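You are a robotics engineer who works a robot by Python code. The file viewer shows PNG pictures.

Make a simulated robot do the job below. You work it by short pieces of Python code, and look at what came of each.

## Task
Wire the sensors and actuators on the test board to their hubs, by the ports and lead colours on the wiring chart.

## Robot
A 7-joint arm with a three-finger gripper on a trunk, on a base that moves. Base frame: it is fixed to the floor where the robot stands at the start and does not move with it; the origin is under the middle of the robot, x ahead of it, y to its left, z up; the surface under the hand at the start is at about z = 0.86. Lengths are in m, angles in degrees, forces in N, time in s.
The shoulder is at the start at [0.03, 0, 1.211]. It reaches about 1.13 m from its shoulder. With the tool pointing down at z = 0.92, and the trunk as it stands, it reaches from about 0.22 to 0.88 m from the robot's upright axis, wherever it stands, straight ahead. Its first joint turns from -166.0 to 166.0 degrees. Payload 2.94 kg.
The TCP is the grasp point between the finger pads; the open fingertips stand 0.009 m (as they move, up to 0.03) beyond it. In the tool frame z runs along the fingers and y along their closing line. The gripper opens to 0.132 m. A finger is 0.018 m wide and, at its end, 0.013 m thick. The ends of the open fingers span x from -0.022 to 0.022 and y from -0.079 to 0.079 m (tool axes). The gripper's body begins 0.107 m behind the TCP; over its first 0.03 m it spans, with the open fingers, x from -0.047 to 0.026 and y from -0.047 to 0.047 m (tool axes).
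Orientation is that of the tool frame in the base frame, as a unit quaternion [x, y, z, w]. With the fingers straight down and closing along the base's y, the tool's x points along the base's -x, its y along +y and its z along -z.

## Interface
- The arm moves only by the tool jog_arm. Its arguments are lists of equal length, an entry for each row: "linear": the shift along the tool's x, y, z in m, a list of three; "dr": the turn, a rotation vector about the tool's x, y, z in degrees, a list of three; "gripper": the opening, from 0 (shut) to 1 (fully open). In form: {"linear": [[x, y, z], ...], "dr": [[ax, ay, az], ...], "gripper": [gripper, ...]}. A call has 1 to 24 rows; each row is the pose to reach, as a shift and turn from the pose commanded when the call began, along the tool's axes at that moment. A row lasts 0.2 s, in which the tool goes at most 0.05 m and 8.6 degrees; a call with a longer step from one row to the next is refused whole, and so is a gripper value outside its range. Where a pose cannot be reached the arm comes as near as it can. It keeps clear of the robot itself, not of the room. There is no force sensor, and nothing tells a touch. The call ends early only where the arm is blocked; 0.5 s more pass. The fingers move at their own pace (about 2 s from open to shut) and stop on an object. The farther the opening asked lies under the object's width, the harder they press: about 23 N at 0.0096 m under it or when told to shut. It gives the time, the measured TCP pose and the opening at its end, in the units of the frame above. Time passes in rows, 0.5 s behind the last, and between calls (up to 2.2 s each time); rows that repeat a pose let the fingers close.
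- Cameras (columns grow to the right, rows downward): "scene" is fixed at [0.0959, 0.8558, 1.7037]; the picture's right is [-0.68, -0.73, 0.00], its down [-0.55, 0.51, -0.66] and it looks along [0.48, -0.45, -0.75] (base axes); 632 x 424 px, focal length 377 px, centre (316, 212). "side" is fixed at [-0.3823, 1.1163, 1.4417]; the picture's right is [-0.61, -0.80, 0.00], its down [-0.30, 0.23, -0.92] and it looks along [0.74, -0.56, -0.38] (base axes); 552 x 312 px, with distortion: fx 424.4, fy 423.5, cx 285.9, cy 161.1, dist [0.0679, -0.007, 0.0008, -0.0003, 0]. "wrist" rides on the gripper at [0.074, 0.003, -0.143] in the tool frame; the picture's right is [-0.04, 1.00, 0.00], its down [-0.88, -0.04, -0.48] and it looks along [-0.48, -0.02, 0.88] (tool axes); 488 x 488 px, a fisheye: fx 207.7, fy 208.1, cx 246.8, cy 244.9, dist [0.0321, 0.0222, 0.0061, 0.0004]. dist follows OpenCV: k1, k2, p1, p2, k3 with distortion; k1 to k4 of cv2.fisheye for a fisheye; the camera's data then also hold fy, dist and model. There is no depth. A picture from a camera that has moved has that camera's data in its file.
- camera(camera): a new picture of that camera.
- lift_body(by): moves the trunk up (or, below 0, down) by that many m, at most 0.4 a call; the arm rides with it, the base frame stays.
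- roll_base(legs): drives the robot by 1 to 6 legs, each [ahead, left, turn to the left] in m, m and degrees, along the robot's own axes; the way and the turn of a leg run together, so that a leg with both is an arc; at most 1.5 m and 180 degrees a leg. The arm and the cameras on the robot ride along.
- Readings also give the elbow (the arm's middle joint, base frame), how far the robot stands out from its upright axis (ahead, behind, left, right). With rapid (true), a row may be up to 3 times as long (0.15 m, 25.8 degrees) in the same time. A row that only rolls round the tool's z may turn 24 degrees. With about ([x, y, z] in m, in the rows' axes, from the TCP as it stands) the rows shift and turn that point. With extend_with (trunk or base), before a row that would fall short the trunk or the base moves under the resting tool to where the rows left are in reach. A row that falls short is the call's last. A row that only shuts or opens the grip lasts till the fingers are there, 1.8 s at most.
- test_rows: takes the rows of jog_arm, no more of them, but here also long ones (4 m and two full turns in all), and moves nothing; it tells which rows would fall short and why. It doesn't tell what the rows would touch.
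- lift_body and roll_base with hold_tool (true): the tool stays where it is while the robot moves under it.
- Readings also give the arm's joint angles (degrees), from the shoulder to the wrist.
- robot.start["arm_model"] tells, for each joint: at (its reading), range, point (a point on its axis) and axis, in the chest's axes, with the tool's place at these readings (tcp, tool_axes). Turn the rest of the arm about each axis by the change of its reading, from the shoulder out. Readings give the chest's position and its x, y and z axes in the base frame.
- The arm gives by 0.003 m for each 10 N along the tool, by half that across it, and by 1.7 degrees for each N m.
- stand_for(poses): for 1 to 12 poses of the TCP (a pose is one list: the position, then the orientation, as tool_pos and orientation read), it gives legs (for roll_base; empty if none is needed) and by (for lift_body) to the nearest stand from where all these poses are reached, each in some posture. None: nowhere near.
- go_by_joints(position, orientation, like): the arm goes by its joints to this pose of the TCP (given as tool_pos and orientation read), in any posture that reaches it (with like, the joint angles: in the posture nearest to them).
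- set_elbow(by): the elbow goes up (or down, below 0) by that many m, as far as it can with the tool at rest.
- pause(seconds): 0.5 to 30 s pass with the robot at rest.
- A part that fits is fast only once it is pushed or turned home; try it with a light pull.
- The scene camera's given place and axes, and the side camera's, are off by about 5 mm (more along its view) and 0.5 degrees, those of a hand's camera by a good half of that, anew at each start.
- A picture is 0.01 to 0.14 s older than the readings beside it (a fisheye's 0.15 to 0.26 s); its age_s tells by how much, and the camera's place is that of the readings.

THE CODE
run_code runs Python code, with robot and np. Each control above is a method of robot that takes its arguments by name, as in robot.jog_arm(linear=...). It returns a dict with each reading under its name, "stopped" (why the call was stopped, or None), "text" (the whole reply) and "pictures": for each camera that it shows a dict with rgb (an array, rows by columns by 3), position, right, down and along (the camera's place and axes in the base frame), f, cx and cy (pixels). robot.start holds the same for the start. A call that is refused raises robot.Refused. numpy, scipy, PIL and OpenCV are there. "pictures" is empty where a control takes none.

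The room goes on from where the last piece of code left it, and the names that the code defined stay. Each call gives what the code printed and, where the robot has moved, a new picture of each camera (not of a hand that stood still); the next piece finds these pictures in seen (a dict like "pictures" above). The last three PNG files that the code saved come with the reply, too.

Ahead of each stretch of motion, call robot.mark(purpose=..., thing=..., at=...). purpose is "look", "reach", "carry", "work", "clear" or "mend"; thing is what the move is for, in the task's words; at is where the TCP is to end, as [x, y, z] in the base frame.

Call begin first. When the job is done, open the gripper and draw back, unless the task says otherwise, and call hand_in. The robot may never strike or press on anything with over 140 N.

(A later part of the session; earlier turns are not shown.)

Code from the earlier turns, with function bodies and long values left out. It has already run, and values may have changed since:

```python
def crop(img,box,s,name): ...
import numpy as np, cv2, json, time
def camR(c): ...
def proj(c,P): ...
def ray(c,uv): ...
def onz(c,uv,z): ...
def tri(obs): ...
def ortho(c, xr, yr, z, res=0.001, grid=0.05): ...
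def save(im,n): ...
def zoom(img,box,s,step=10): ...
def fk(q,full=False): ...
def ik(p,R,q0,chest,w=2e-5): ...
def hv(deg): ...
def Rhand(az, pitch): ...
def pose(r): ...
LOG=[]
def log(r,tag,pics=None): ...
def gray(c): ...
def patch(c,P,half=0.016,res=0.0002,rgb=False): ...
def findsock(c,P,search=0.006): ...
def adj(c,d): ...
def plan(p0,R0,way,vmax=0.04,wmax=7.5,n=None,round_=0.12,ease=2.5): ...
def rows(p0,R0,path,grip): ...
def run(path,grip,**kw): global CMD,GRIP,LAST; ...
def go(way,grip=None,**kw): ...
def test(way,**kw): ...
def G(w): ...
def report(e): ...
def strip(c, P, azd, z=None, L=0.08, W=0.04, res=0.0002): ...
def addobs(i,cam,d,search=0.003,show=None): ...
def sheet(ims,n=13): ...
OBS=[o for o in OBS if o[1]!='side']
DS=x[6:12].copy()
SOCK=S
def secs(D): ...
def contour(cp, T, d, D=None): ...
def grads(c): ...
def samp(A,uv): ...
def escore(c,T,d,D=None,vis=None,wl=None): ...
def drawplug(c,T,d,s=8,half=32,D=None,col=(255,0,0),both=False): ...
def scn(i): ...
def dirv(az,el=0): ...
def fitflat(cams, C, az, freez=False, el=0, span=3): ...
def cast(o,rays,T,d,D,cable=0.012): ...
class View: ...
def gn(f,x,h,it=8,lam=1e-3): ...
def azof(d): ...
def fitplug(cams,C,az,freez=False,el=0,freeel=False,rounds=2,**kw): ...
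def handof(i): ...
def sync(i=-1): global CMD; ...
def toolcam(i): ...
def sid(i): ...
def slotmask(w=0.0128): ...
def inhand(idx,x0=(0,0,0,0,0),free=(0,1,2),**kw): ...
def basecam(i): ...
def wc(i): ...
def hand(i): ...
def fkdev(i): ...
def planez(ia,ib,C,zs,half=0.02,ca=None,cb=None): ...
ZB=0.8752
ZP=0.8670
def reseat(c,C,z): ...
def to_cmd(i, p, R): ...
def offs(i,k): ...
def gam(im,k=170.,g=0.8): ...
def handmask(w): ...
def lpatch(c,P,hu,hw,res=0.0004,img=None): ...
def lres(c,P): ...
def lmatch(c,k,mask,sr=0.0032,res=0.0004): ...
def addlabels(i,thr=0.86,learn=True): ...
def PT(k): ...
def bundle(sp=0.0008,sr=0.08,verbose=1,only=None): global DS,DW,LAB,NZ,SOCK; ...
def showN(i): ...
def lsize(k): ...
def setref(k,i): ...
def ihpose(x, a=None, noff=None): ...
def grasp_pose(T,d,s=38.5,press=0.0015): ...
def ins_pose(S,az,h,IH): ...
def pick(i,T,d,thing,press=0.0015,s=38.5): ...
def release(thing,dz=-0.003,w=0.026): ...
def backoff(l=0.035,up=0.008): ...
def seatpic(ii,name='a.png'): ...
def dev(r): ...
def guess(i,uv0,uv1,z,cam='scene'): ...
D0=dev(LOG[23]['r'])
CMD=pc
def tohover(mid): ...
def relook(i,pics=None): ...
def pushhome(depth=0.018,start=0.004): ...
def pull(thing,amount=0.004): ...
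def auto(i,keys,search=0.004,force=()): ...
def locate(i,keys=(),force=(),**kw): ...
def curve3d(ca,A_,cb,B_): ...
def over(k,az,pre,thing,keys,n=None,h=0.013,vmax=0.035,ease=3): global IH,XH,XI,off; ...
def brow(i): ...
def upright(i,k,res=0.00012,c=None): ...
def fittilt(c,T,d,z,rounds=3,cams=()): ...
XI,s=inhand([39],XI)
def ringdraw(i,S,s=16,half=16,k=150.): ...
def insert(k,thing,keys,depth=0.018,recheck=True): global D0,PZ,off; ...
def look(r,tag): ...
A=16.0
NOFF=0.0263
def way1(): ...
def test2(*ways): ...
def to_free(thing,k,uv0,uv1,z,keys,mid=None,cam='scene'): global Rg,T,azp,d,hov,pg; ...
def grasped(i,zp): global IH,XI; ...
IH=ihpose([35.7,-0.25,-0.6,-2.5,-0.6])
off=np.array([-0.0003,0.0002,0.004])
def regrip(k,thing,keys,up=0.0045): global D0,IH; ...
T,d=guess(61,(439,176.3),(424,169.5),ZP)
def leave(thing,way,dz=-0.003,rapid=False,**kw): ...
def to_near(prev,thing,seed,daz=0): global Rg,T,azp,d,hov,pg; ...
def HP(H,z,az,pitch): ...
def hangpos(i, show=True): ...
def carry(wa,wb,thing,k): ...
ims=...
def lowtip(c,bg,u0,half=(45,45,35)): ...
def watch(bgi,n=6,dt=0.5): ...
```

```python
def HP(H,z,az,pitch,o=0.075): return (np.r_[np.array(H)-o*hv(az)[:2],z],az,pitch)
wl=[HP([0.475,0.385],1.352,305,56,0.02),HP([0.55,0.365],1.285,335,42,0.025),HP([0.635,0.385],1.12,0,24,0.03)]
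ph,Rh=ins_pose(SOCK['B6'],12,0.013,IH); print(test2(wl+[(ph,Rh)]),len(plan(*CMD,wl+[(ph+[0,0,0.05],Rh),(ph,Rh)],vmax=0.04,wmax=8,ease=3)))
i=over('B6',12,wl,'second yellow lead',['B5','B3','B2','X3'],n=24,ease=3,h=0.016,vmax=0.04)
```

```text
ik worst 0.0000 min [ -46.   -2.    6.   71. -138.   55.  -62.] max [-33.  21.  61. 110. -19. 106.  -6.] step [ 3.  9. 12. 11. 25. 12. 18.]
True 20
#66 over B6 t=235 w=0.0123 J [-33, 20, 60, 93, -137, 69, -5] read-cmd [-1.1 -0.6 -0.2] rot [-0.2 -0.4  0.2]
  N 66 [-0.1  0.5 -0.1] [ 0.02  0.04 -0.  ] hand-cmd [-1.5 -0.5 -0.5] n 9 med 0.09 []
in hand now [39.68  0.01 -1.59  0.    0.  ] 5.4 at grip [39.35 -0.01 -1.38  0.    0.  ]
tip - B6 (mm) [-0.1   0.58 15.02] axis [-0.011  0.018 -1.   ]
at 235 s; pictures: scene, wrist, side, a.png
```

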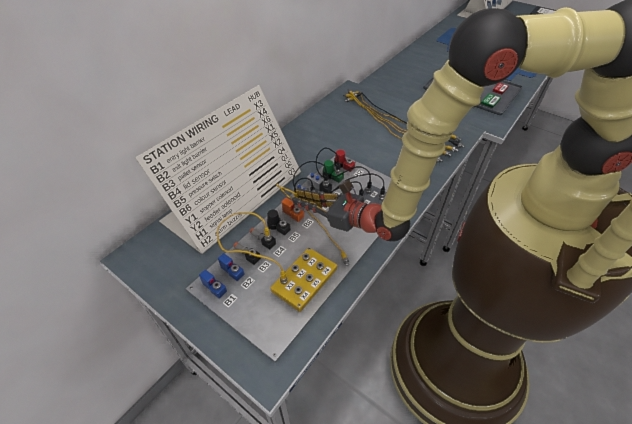

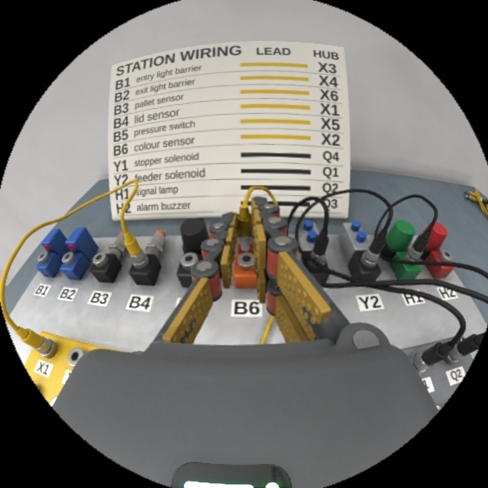

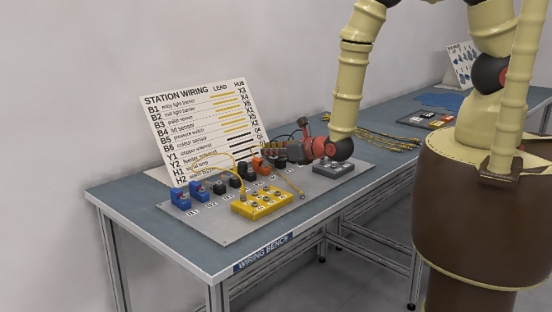

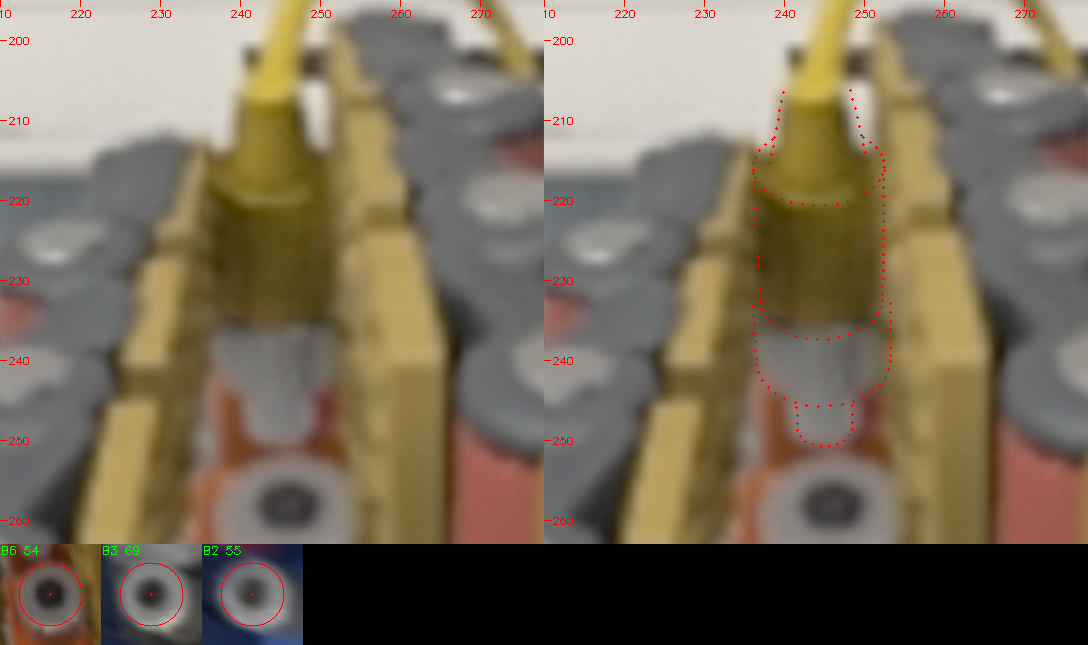

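```python
def insert(k,thing,keys,depth=0.018,recheck=True,fwd=0.0004):
    global PZ,D0,off
    ih=len(LOG)-1; R=CMD[1]; h=R[:,2]*[1,1,0]; h/=np.linalg.norm(h); PZ=CMD[0]-off+h*fwd
    robot.mark(purpose='work',thing=thing+' into '+k,at=(PZ-[0,0,0.0115]).tolist())
    if recheck:
        r=run([(PZ+[0,0,z],R) for z in (max(off[2]-0.005,0.006),0.0045,0.004)],0.0)
        i=look(r,'low '+k); locate(i,keys,verbose=False); off=offs(i,k); PZ=(PZ+CMD[0]-off+h*fwd)/2
        if np.linalg.norm(off[:2])>0.003: print('LARGE OFFSET'); save(ringdraw(i,SOCK[k]),'a.png'); return False
    D0=dev(LAST)
    r=run([(PZ+[0,0,z],R) for z in (0.002,0.0,-0.0025,-0.0045)],0.0)
    d1=dev(r)-D0; i=look(r,'entry '+k); locate(i,keys,verbose=False); o=offs(i,k); sl=brow(i)-brow(ih)
    print('entry lag',d1.round(2),'slip px %.1f'%sl)
    if o[2]>-0.0017 or abs(sl)>1.3 or d1[2]>0.55 or r.get('bad'):
        print('NOT ENTERED?'); save(ringdraw(i,SOCK[k]),'a.png'); return False
    r=pushhome(depth,0.0045); j=look(r,'home '+k); locate(j,keys); o=offs(j,k); print('slip px %.1f'%(brow(j)-brow(ih))); seatpic([i,j,52]); return True
IH=ihpose([39.3,-0.1,-1.5,0,0]); off=offs(66,'B6')
ok=insert('B6','second yellow lead',['B3','B2','H2'])
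save(ortho(scn(len(LOG)-1),(0.36,0.62),(0.28,0.52),0.872,res=0.0005),'b.png')
```

```text
tip - B6 (mm) [-0.11  0.64 15.4 ] axis [-0.01   0.017 -1.   ]
#67 low B6 t=236 w=0.0123 J [-33, 21, 61, 92, -138, 70, -4] read-cmd [-1.5  0.4 -0.5] rot [-0.1 -0.5  0.3]
tip - B6 (mm) [0.28 0.41 3.47] axis [-0.011  0.016 -1.   ]
#68 entry B6 t=238 w=0.0123 J [-33, 22, 61, 91, -138, 70, -4] read-cmd [-1.  -0.   1.5] rot [-0.  -0.1  0.4]
tip - B6 (mm) [ 0.53  0.35 -2.27] axis [-0.006  0.019 -1.   ]
entry lag [1.51 1.64 0.25] slip px -0.0
push lag [5.4  4.64 0.99]
#69 home B6 t=239 w=0.0123 J [-33, 24, 62, 90, -138, 72, -4] read-cmd [-1.9  1.2  4.9] rot [-0.1  0.7  0.1]
  N 69 [ 0.3 -0.6 -0.1] [-0.   -0.05  0.02] hand-cmd [-1.6  0.7  5.4] n 10 med 0.11 [('H2', 0.7)]
tip - B6 (mm) [  1.2    1.17 -11.31] axis [ 0.01   0.017 -1.   ]
slip px -0.1
at 239 s; pictures: scene, wrist, side, a.png, b.png
```

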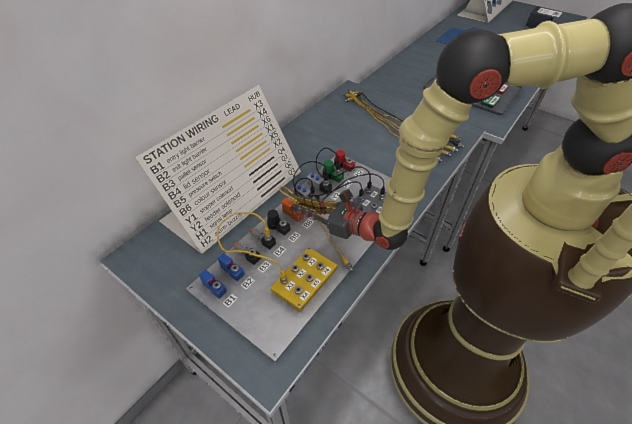

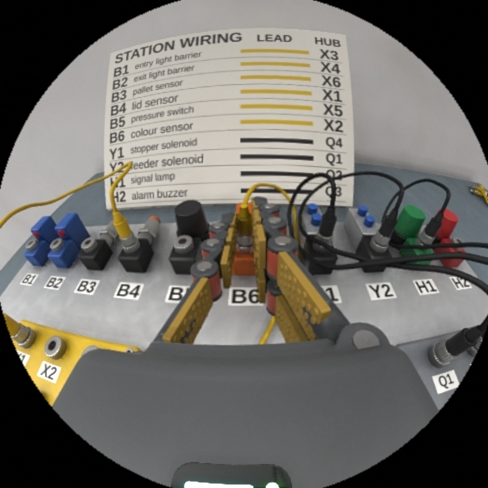

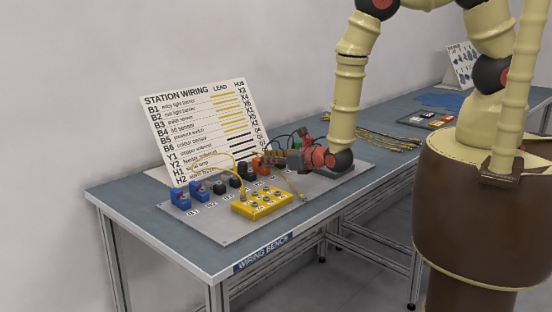

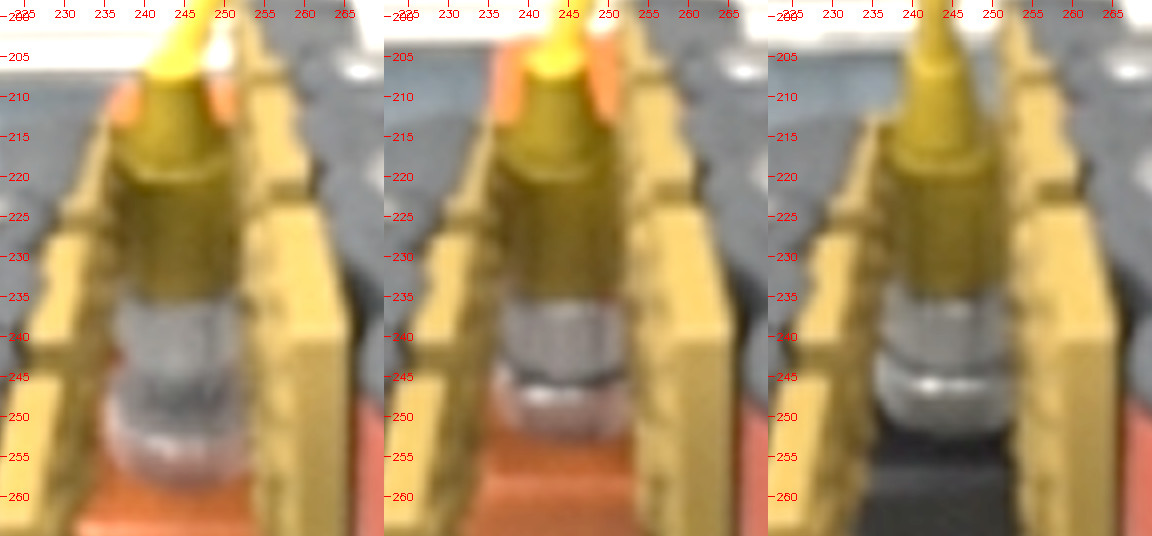

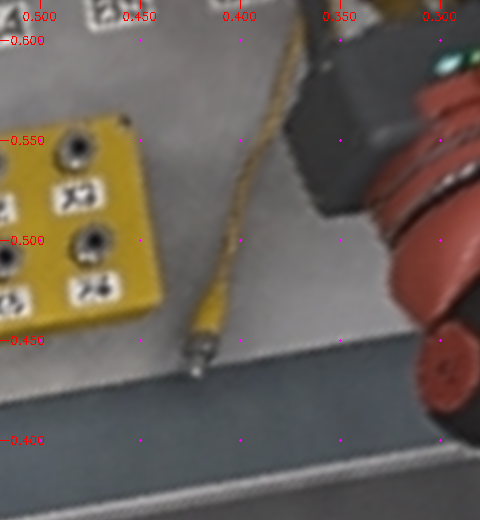

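```python
import inspect
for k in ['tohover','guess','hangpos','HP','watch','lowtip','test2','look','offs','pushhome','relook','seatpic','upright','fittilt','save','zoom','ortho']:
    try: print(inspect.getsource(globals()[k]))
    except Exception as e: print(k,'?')
i=len(LOG)-1
save(zoom(LOG[i]['pics']['scene']['rgb'],(150,100,520,380),3),'a.png')
save(zoom(LOG[i]['pics']['side']['rgb'],(130,60,480,312),3),'b.png')
save(zoom(LOG[i]['pics']['wrist']['rgb'],(0,0,488,488),2),'c.png')
```

```text
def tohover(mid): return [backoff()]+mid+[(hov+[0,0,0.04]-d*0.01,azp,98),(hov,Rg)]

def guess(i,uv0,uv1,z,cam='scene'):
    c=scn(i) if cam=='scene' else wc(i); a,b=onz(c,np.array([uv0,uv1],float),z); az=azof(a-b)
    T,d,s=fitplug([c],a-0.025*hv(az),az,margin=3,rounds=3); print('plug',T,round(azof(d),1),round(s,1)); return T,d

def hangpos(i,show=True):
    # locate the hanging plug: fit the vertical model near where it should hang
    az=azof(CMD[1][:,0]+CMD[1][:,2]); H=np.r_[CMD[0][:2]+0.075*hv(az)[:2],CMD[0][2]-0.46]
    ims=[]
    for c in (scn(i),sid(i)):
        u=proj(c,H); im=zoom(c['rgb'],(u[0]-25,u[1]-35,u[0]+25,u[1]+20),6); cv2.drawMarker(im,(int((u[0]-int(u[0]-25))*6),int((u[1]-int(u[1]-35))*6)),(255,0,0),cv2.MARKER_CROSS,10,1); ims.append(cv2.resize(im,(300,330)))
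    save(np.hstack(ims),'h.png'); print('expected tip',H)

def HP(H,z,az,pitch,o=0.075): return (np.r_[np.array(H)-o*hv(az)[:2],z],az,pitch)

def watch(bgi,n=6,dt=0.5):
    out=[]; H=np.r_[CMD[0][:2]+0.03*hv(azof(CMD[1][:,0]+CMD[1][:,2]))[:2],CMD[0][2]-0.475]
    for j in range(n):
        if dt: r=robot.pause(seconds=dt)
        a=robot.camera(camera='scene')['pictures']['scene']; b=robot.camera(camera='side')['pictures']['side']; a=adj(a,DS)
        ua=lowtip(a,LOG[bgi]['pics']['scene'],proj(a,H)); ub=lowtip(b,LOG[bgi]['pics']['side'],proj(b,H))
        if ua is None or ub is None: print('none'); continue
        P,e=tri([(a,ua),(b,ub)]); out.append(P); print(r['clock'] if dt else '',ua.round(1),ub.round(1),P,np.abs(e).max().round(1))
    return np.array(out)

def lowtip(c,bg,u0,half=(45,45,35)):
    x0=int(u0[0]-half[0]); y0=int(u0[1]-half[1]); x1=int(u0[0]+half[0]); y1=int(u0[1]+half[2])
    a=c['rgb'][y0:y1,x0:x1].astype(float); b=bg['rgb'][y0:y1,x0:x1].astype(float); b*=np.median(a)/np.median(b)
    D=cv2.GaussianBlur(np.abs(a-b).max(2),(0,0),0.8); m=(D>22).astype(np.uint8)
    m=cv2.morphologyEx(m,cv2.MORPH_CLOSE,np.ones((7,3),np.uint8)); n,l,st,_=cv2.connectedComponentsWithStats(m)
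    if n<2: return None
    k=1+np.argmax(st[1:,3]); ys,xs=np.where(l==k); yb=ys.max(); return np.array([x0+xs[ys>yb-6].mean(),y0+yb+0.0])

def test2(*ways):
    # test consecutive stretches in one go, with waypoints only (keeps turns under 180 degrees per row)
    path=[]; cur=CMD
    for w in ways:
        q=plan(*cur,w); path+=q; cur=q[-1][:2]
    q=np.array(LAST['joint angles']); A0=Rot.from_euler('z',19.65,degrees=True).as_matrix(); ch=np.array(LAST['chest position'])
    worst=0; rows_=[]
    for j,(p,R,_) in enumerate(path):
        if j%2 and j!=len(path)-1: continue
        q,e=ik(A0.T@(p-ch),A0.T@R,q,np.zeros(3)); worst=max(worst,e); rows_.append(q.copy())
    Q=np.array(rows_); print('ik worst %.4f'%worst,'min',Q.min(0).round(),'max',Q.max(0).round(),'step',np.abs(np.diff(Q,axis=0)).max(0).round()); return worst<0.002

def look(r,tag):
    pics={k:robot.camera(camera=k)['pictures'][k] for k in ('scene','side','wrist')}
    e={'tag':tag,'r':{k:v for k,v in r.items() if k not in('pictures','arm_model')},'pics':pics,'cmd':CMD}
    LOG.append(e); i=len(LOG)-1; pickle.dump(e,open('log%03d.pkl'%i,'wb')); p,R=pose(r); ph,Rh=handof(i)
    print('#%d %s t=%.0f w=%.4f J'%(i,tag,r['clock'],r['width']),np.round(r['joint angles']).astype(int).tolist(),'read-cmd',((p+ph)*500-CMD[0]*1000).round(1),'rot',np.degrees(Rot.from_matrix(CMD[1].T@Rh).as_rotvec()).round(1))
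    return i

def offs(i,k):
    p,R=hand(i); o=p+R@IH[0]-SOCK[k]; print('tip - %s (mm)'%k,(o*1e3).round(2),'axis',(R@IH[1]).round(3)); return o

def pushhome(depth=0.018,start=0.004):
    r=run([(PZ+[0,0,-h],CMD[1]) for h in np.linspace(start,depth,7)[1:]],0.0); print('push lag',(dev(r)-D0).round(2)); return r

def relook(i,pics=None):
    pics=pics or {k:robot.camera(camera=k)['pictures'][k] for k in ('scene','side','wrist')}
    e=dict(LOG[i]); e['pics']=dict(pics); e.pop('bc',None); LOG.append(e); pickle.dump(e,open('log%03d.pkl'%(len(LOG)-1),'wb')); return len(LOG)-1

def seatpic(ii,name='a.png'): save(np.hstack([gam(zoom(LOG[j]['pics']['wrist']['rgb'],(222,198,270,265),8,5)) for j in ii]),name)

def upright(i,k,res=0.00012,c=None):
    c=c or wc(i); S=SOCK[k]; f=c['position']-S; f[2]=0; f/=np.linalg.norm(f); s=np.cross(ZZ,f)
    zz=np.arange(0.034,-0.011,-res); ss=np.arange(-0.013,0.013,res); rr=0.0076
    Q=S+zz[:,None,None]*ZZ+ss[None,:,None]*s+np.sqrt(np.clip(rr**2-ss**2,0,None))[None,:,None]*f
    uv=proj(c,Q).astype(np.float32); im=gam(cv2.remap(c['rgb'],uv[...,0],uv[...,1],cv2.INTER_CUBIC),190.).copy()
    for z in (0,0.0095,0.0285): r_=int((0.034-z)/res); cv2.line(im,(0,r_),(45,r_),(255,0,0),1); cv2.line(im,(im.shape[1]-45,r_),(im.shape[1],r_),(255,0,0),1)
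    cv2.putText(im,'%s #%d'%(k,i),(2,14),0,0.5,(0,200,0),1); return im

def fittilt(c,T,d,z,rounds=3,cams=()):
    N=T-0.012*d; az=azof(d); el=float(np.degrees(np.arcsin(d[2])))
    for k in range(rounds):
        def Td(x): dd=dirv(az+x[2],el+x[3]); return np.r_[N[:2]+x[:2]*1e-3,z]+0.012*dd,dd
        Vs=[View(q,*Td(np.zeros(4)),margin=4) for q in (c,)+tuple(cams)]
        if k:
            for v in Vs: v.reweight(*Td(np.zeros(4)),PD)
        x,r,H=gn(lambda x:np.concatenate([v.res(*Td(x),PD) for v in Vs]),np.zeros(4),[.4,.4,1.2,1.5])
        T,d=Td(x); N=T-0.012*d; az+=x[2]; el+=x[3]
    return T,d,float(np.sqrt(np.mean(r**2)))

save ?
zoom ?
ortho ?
at 239 s; pictures: a.png, b.png, c.png
```

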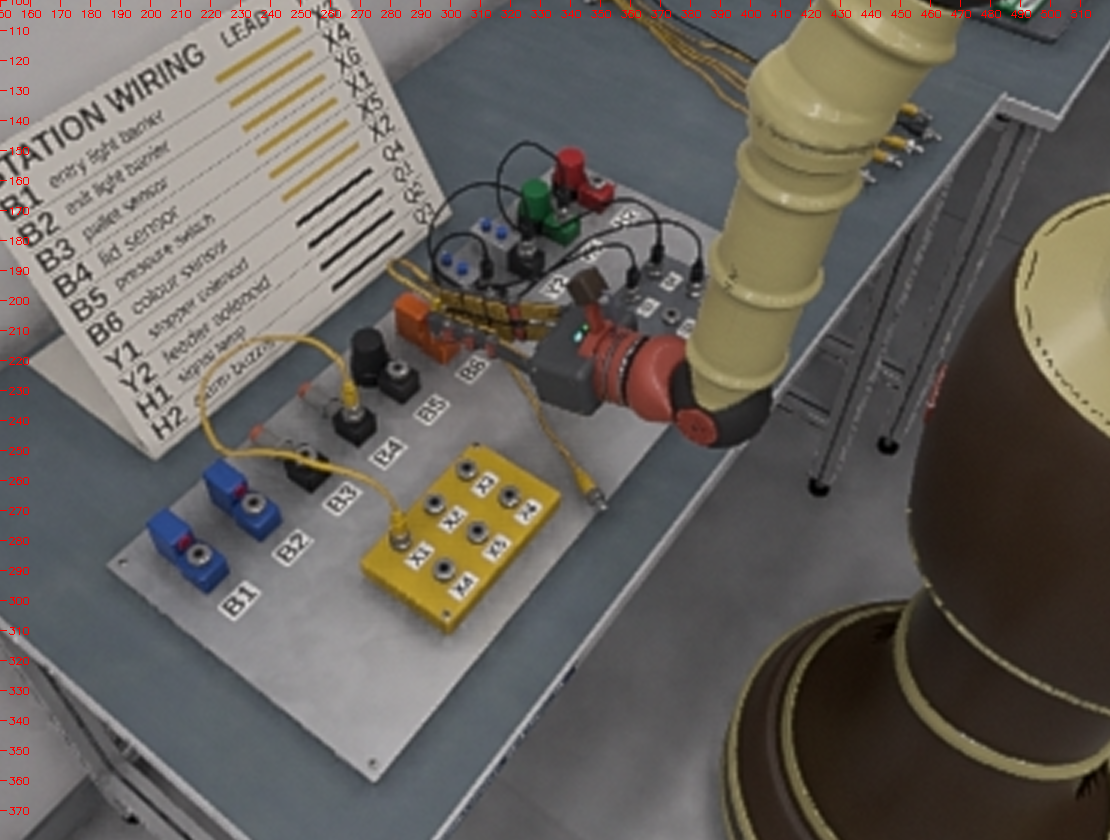

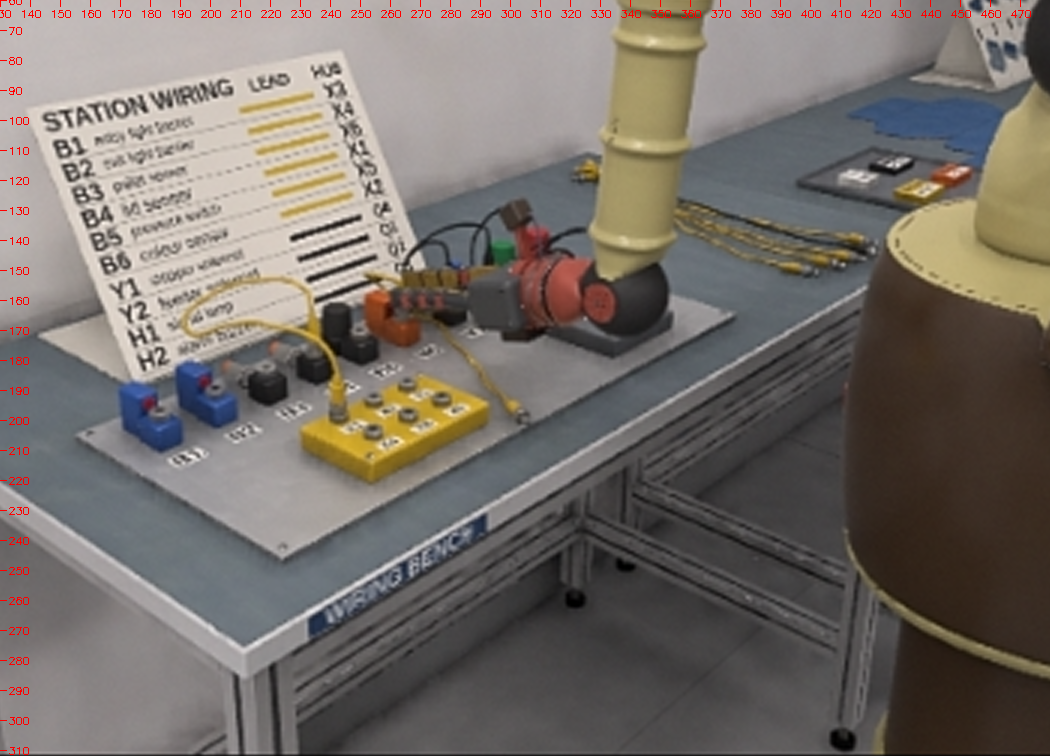

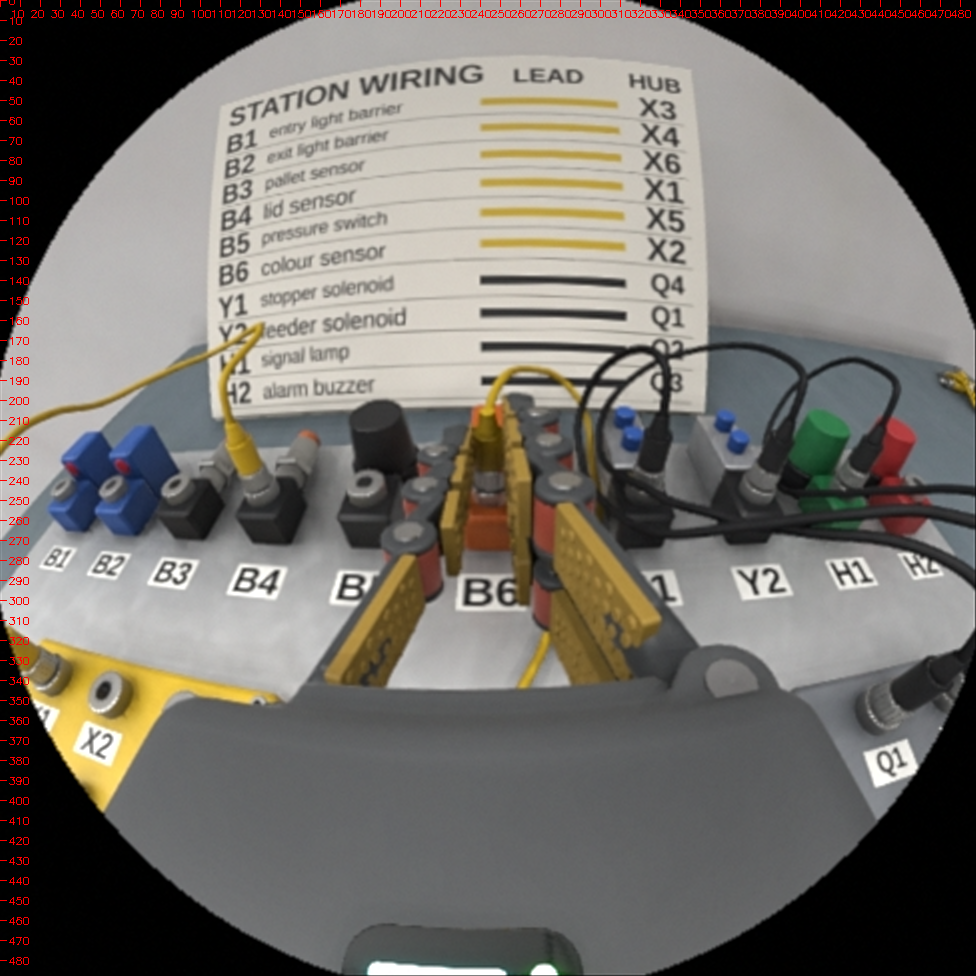

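```python
OBS[:]=[o for o in OBS if not (o[0]==69 and o[2]=='H2')]
print(A,NOFF)
i=to_free('second yellow lead','B6',(351,271),(343,257),ZB,['X2','X3','X6','X5'])
```

```text
16.0 0.0263
plug [0.4295 0.428  0.8752] 162.1 4.7
ik worst 0.0000 min [ -39.    8.   15.   89. -138.   24. -139.] max [-23.  31.  62. 115.  23.  71.  -4.] step [ 4.  9. 14. 10. 37. 18. 32.]
pull lag [-1.04 -3.6   0.36] hand rose 0.4 mm of 8.6
#70 hover free t=245 w=0.0273 J [-24, 33, 10, 111, 24, 36, -140] read-cmd [-2.5  0.5 -0.6] rot [-0.2 -0.   0.1]
  N 70 [ 1.1  1.3 -1.1] [-0.08  0.    0.09] hand-cmd [-2.9 -0.4  0.9] n 16 med 0.10 [('X5', 1.3)]
[0.4297 0.4255 0.8752] 164.7 5.2
tilt -1.5 5.2
at 245 s; pictures: scene, wrist, side, a.png
```

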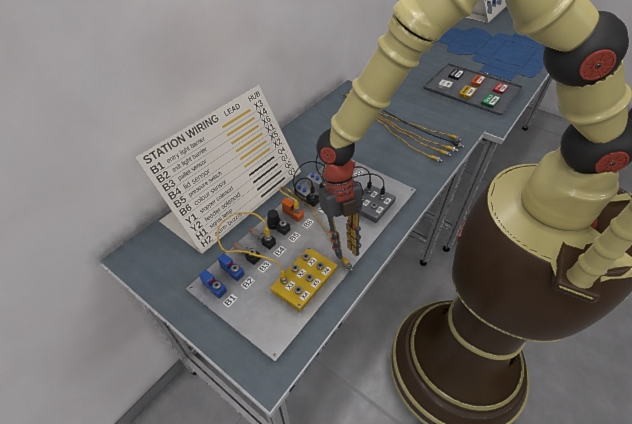

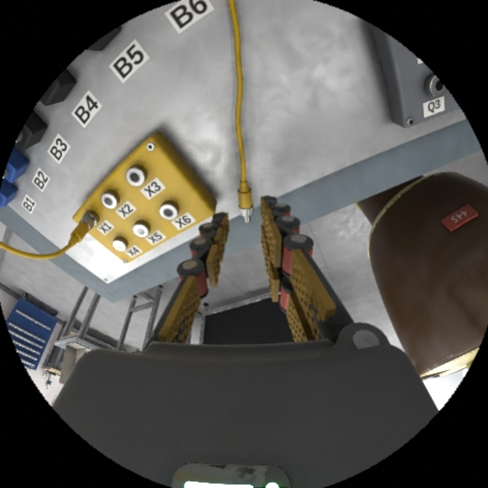

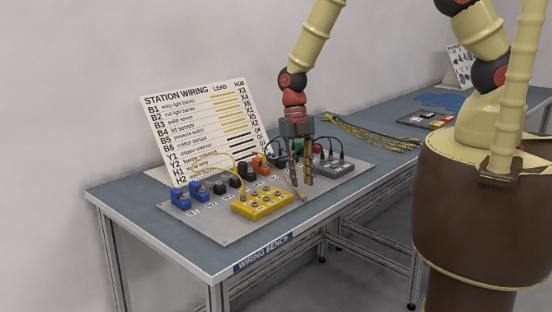

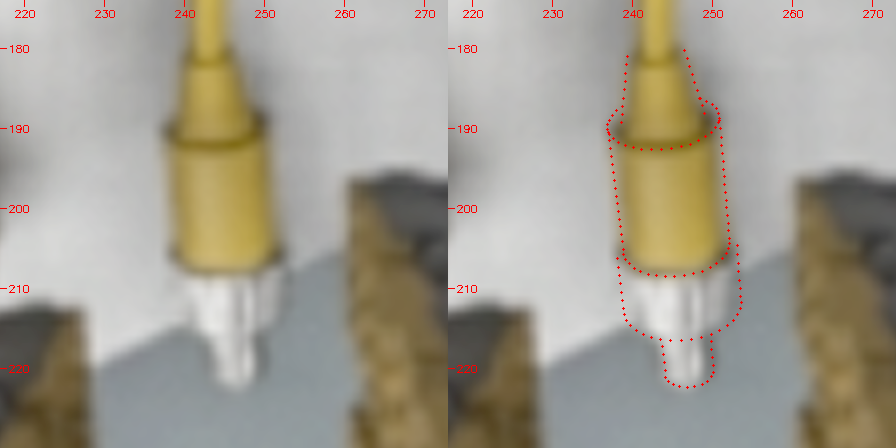

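```python
r=pick(i,T,d,'second yellow lead, free plug',s=40.0,press=0.0008)
i=look(r,'closed'); print(grasped(i,ZB))
```

```text
#71 closed t=248 w=0.0127 J [-24, 37, 12, 108, 25, 33, -144] read-cmd [-2.1  0.1  2.3] rot [-0.1 -0.   0.1]
in hand [40.3  -0.27  0.38  0.    0.  ] 4.6 low corner z 0.8672 tip z-plane 0.6 mm
True
at 248 s; pictures: scene, wrist, side, g.png
```

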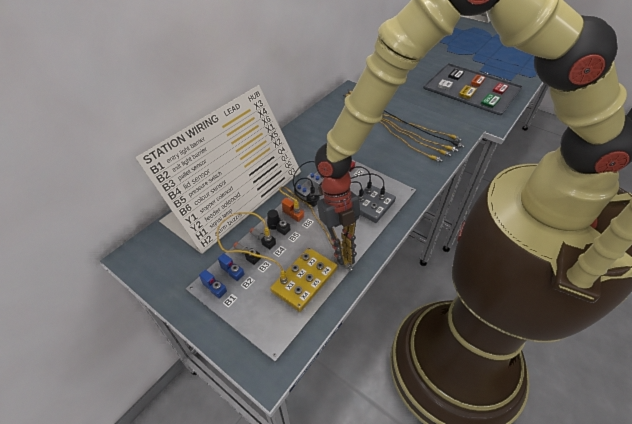

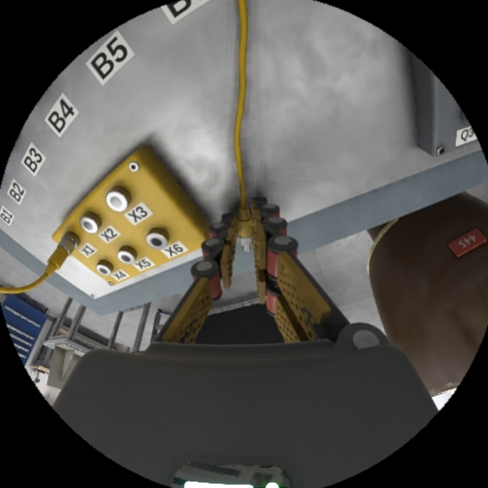

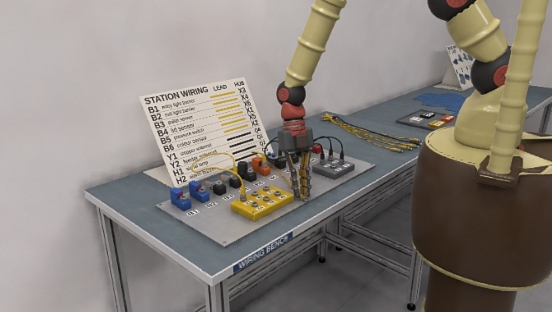

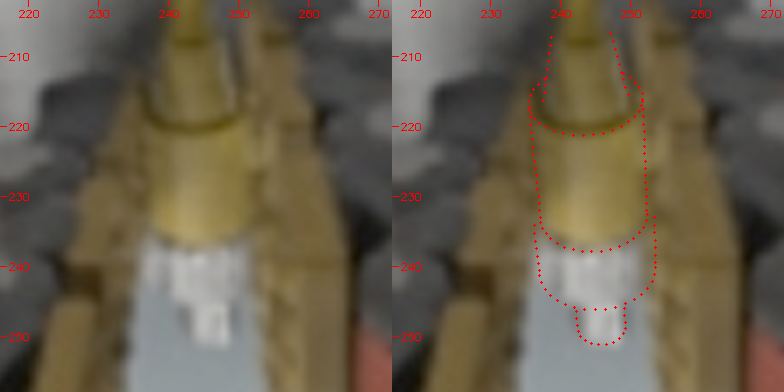

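```python
p0=CMD[0]; az0=azof(CMD[1][:,0]); print(p0,az0)
pre=[(p0+[0.003,-0.001,0.05],az0,104),([0.475,0.45,1.06],az0+8,62),([0.485,0.515,1.05],5,26)]
ph,Rh=ins_pose(SOCK['X2'],8,0.013,ihpose(XI*[1,1,0.5,0,0]))
ok=test2(pre+[(ph+[0,0,0.05],Rh),(ph,Rh)])
print(len(plan(*CMD,pre+[(ph+[0,0,0.05],Rh),(ph,Rh)],vmax=0.035,ease=3)))
if ok: i=over('X2',8,pre,'second yellow lead',['X3','B4','B5','B3','B2'],n=24,ease=3)
```

```text
[0.4717 0.4153 0.8998] -15.270709827087783
ik worst 0.0000 min [ -60.   15.   10.   95. -106.   28. -143.] max [-23.  37.  39. 115.  24.  71.  -9.] step [ 8. 11.  7.  8. 28. 12. 29.]
20
#72 over X2 t=253 w=0.0127 J [-60, 38, 35, 98, -106, 71, -8] read-cmd [-1.5 -0.7 -0.1] rot [-0.  -0.2 -0.2]
  N 72 [-0.4  0.7  0.8] [ 0.   -0.02 -0.05] hand-cmd [-1.5 -0.4 -1.2] n 11 med 0.12 []
in hand now [40.45  0.05 -0.32  0.    0.  ] 5.2 at grip [40.3  -0.27  0.38  0.    0.  ]
tip - X2 (mm) [ 0.24  0.07 11.61] axis [-0.004  0.005 -1.   ]
at 253 s; pictures: scene, wrist, side, a.png
```

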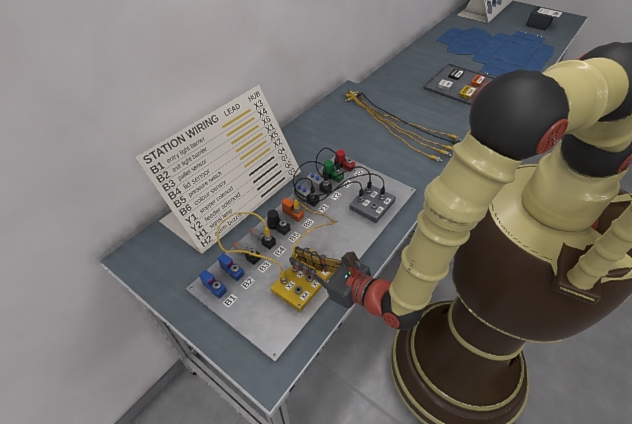

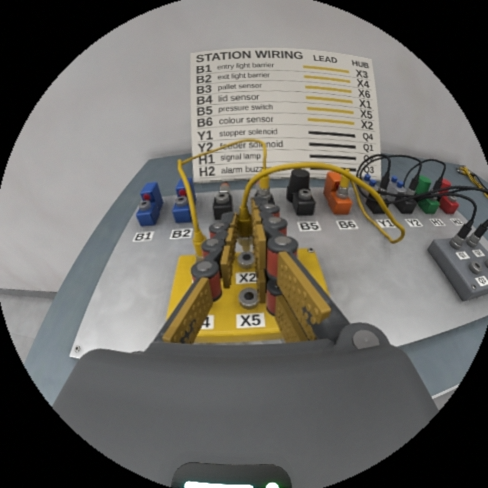

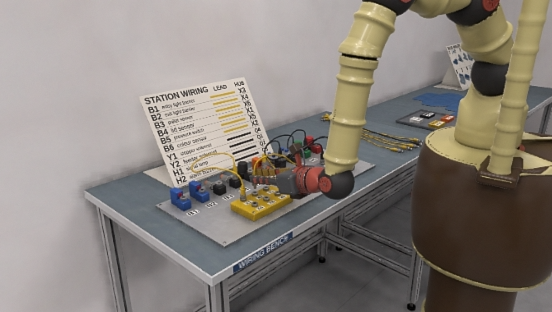

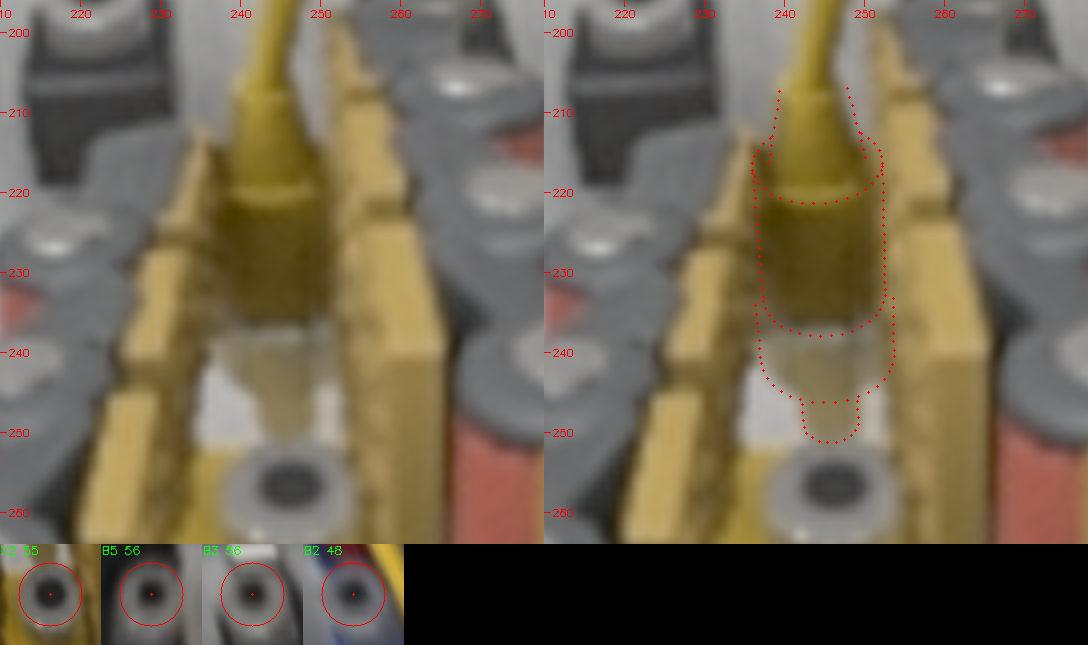

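```python
IH=ihpose([40.35,-0.1,0.0,0,0]); off=offs(i,'X2')
print(insert('X2','second yellow lead',['X5','B5','B3','B2']))
```

```text
tip - X2 (mm) [ 0.25  0.04 11.71] axis [-0.003 -0.    -1.   ]
#73 low X2 t=254 w=0.0127 J [-60, 39, 35, 97, -107, 72, -8] read-cmd [-2.1 -0.4 -1. ] rot [ 0.1 -0.1 -0.2]
tip - X2 (mm) [ 0.76 -0.59  5.62] axis [-0.001 -0.002 -1.   ]
#74 entry X2 t=255 w=0.0127 J [-60, 40, 35, 96, -107, 72, -7] read-cmd [-2.6 -0.1  1.2] rot [ 0.  -0.1 -0.2]
tip - X2 (mm) [-0.92  0.11 -2.83] axis [-0.001  0.001 -1.   ]
entry lag [1.54 2.41 0.18] slip px 0.3
push lag [4.7  7.61 0.71]
#75 home X2 t=256 w=0.0127 J [-60, 42, 36, 95, -107, 72, -7] read-cmd [-2.6 -0.4  6.8] rot [-0.1  0.6  0. ]
  N 75 [0.2 1.  0.4] [ 0.02 -0.04  0.08] hand-cmd [-3.  -0.7  5.7] n 7 med 0.08 [('B3', 0.4)]
tip - X2 (mm) [ -0.73   0.09 -11.61] axis [ 0.011  0.002 -1.   ]
slip px -0.0
True
at 256 s; pictures: scene, wrist, side, a.png
```

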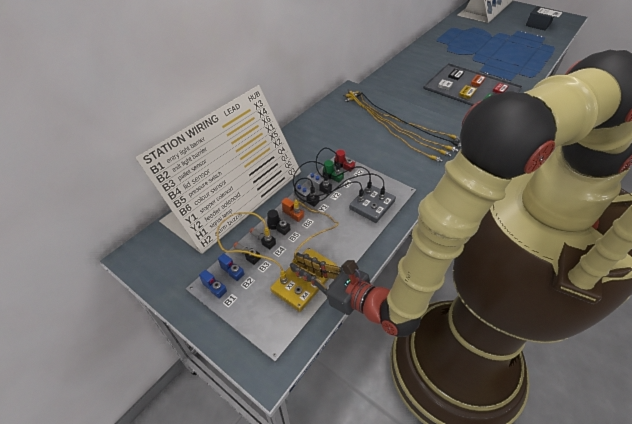

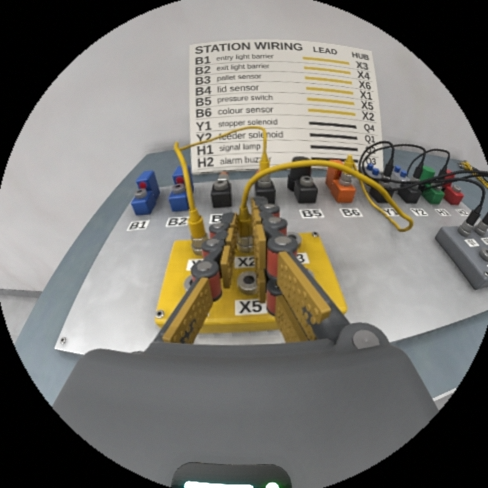

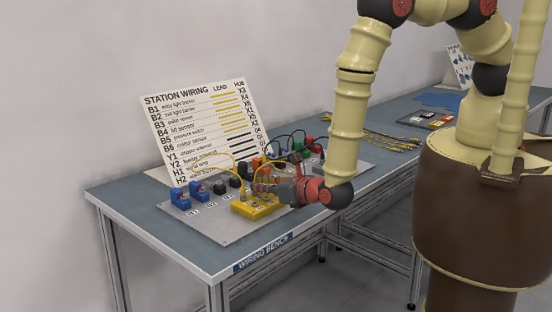

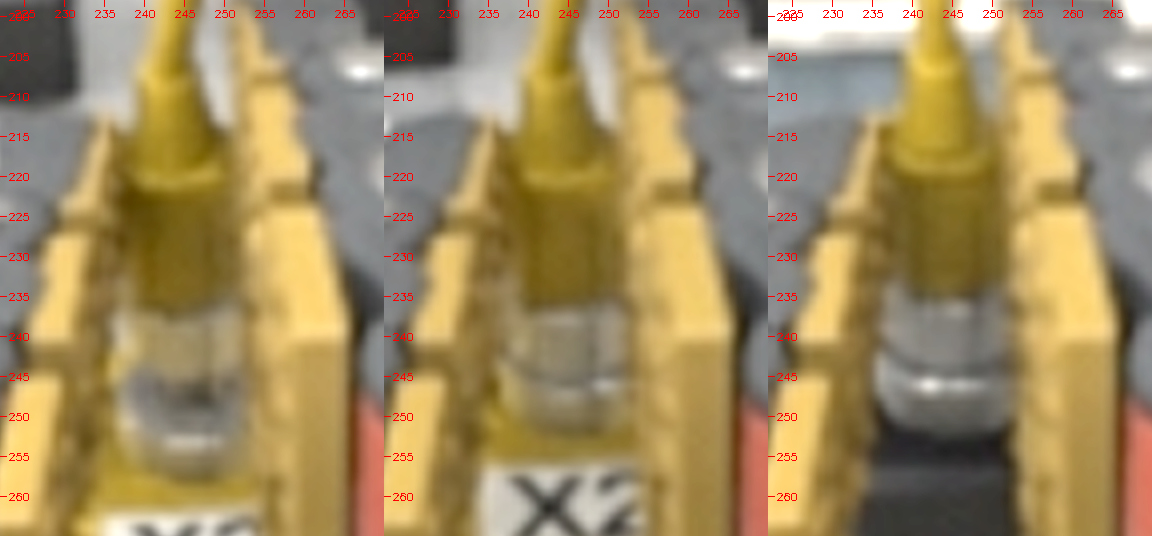

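```python
i=len(LOG)-1
save(gam(zoom(LOG[i]['pics']['scene']['rgb'],(200,170,400,320),5,10),230.),'a.png')
save(gam(zoom(LOG[i]['pics']['side']['rgb'],(160,130,360,230),5,10),230.),'b.png')
save(gam(zoom(LOG[i]['pics']['scene']['rgb'],(335,80,475,180),7,10),200.),'c.png')
```

```text
at 256 s; pictures: a.png, b.png, c.png
```

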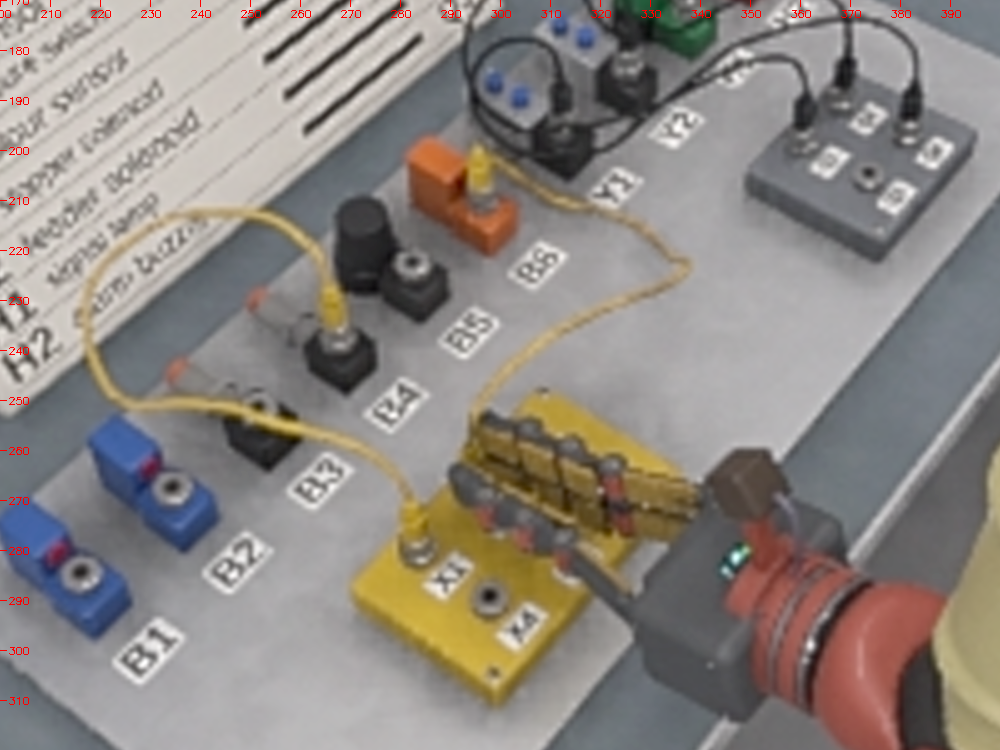

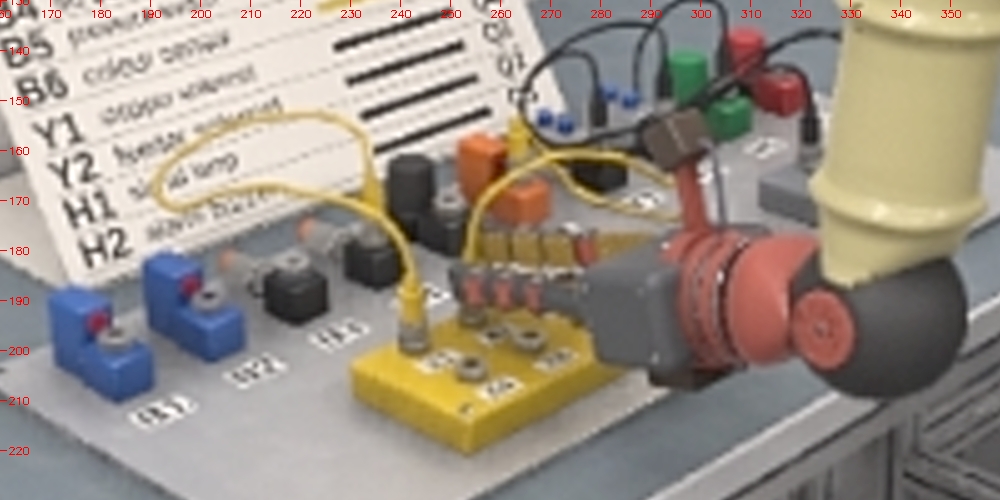

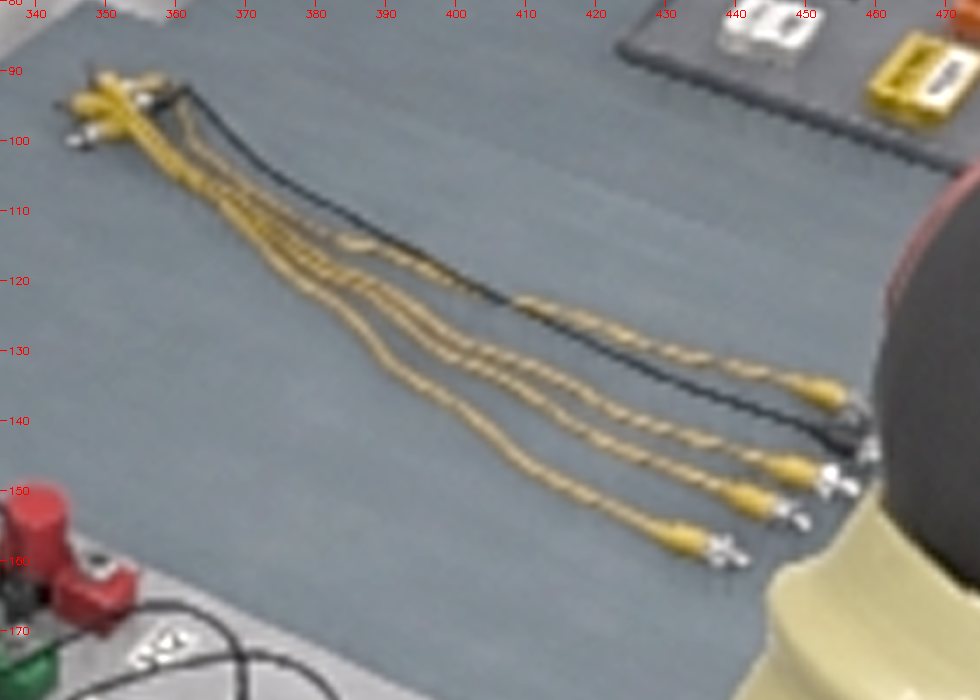

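```python
for j,e in enumerate(LOG):
    if j>=44: print(j,e['tag'],np.round(e['r']['tool_pos'],3),np.round(e['r']['joint angles']).astype(int).tolist())
i=75
print(tri([(scn(i),np.array([337.,223])),(wc(i),np.array([408.,230]))]))
print(onz(scn(i),np.array([[275,359.],[186,286]]),0.8685))
print(onz(scn(i),np.array([[270,418.],[100,262]]),0.86))
print(onz(scn(i),np.array([[300,307.],[270.5,288],[336,265],[308,248]]),0.893))
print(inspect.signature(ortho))
```

```text
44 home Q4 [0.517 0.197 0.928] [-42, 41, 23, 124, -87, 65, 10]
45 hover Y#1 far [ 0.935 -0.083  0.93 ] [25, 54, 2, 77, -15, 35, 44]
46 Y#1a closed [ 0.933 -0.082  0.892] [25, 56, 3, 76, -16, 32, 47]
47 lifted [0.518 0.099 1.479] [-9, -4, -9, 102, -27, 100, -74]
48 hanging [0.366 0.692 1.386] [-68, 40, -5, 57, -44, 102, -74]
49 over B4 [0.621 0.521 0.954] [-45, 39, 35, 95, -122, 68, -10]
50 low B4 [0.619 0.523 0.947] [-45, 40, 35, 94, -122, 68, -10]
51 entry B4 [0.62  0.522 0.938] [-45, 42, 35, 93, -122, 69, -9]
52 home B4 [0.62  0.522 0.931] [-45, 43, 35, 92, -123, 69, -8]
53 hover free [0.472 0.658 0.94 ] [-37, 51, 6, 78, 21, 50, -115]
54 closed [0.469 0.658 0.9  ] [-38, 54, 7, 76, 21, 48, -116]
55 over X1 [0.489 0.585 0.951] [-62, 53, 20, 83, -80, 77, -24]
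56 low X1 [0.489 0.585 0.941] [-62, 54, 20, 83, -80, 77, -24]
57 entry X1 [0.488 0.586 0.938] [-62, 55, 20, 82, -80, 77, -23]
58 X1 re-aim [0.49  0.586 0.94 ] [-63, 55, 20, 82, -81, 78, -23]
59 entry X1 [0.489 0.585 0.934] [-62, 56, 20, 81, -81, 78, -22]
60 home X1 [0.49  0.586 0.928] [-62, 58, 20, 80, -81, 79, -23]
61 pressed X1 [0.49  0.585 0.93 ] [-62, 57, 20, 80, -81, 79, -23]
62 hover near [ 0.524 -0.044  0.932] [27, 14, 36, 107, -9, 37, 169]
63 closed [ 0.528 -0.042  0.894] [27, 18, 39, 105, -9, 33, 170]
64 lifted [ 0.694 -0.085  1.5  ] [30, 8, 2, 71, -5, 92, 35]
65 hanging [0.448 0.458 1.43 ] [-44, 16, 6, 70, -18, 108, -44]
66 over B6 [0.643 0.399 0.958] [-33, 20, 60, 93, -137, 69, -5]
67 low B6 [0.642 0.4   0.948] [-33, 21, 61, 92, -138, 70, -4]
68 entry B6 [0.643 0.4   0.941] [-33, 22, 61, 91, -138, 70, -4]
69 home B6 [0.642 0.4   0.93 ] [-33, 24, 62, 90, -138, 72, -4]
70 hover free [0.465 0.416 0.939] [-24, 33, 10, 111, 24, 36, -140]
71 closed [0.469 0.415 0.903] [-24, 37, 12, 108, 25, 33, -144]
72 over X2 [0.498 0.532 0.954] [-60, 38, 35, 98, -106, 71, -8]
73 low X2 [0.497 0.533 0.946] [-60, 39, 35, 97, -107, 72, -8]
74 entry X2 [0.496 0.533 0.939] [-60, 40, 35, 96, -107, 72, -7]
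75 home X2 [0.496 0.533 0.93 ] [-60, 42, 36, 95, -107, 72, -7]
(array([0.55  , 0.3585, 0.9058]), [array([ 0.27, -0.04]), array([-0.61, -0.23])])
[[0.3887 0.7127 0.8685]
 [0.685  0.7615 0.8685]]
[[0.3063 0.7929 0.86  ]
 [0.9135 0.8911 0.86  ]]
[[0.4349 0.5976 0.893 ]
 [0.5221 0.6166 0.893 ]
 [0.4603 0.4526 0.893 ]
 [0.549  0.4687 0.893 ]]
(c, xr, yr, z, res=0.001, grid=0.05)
at 256 s; pictures: none, as the robot has not moved
```

```python
T3,d3=guess(75,(441.5,160),(428,155),ZP)
T3b,d3b,s=fitplug([wc(62),scn(75)],T3-0.025*d3,azof(d3),margin=3,rounds=3); print(T3b,azof(d3b),s)
T4,d4=guess(75,(450.5,154.5),(437,149.5),ZP)
o=ortho(wc(62),(0.45,1.05),(-0.35,0.05),ZP,0.0007); save(o,'a.png')
save(np.hstack([drawplug(wc(62),T3b,d3b,8,28),drawplug(scn(75),T3b,d3b,16,14)]),'b.png')
```

```text
plug [ 0.5281 -0.1218  0.867 ] -166.0 4.0
[ 0.5237 -0.1189  0.867 ] -167.15918574898618 4.1265883601573075
plug [ 0.5225 -0.1669  0.867 ] -169.7 4.7
at 256 s; pictures: a.png, b.png
```

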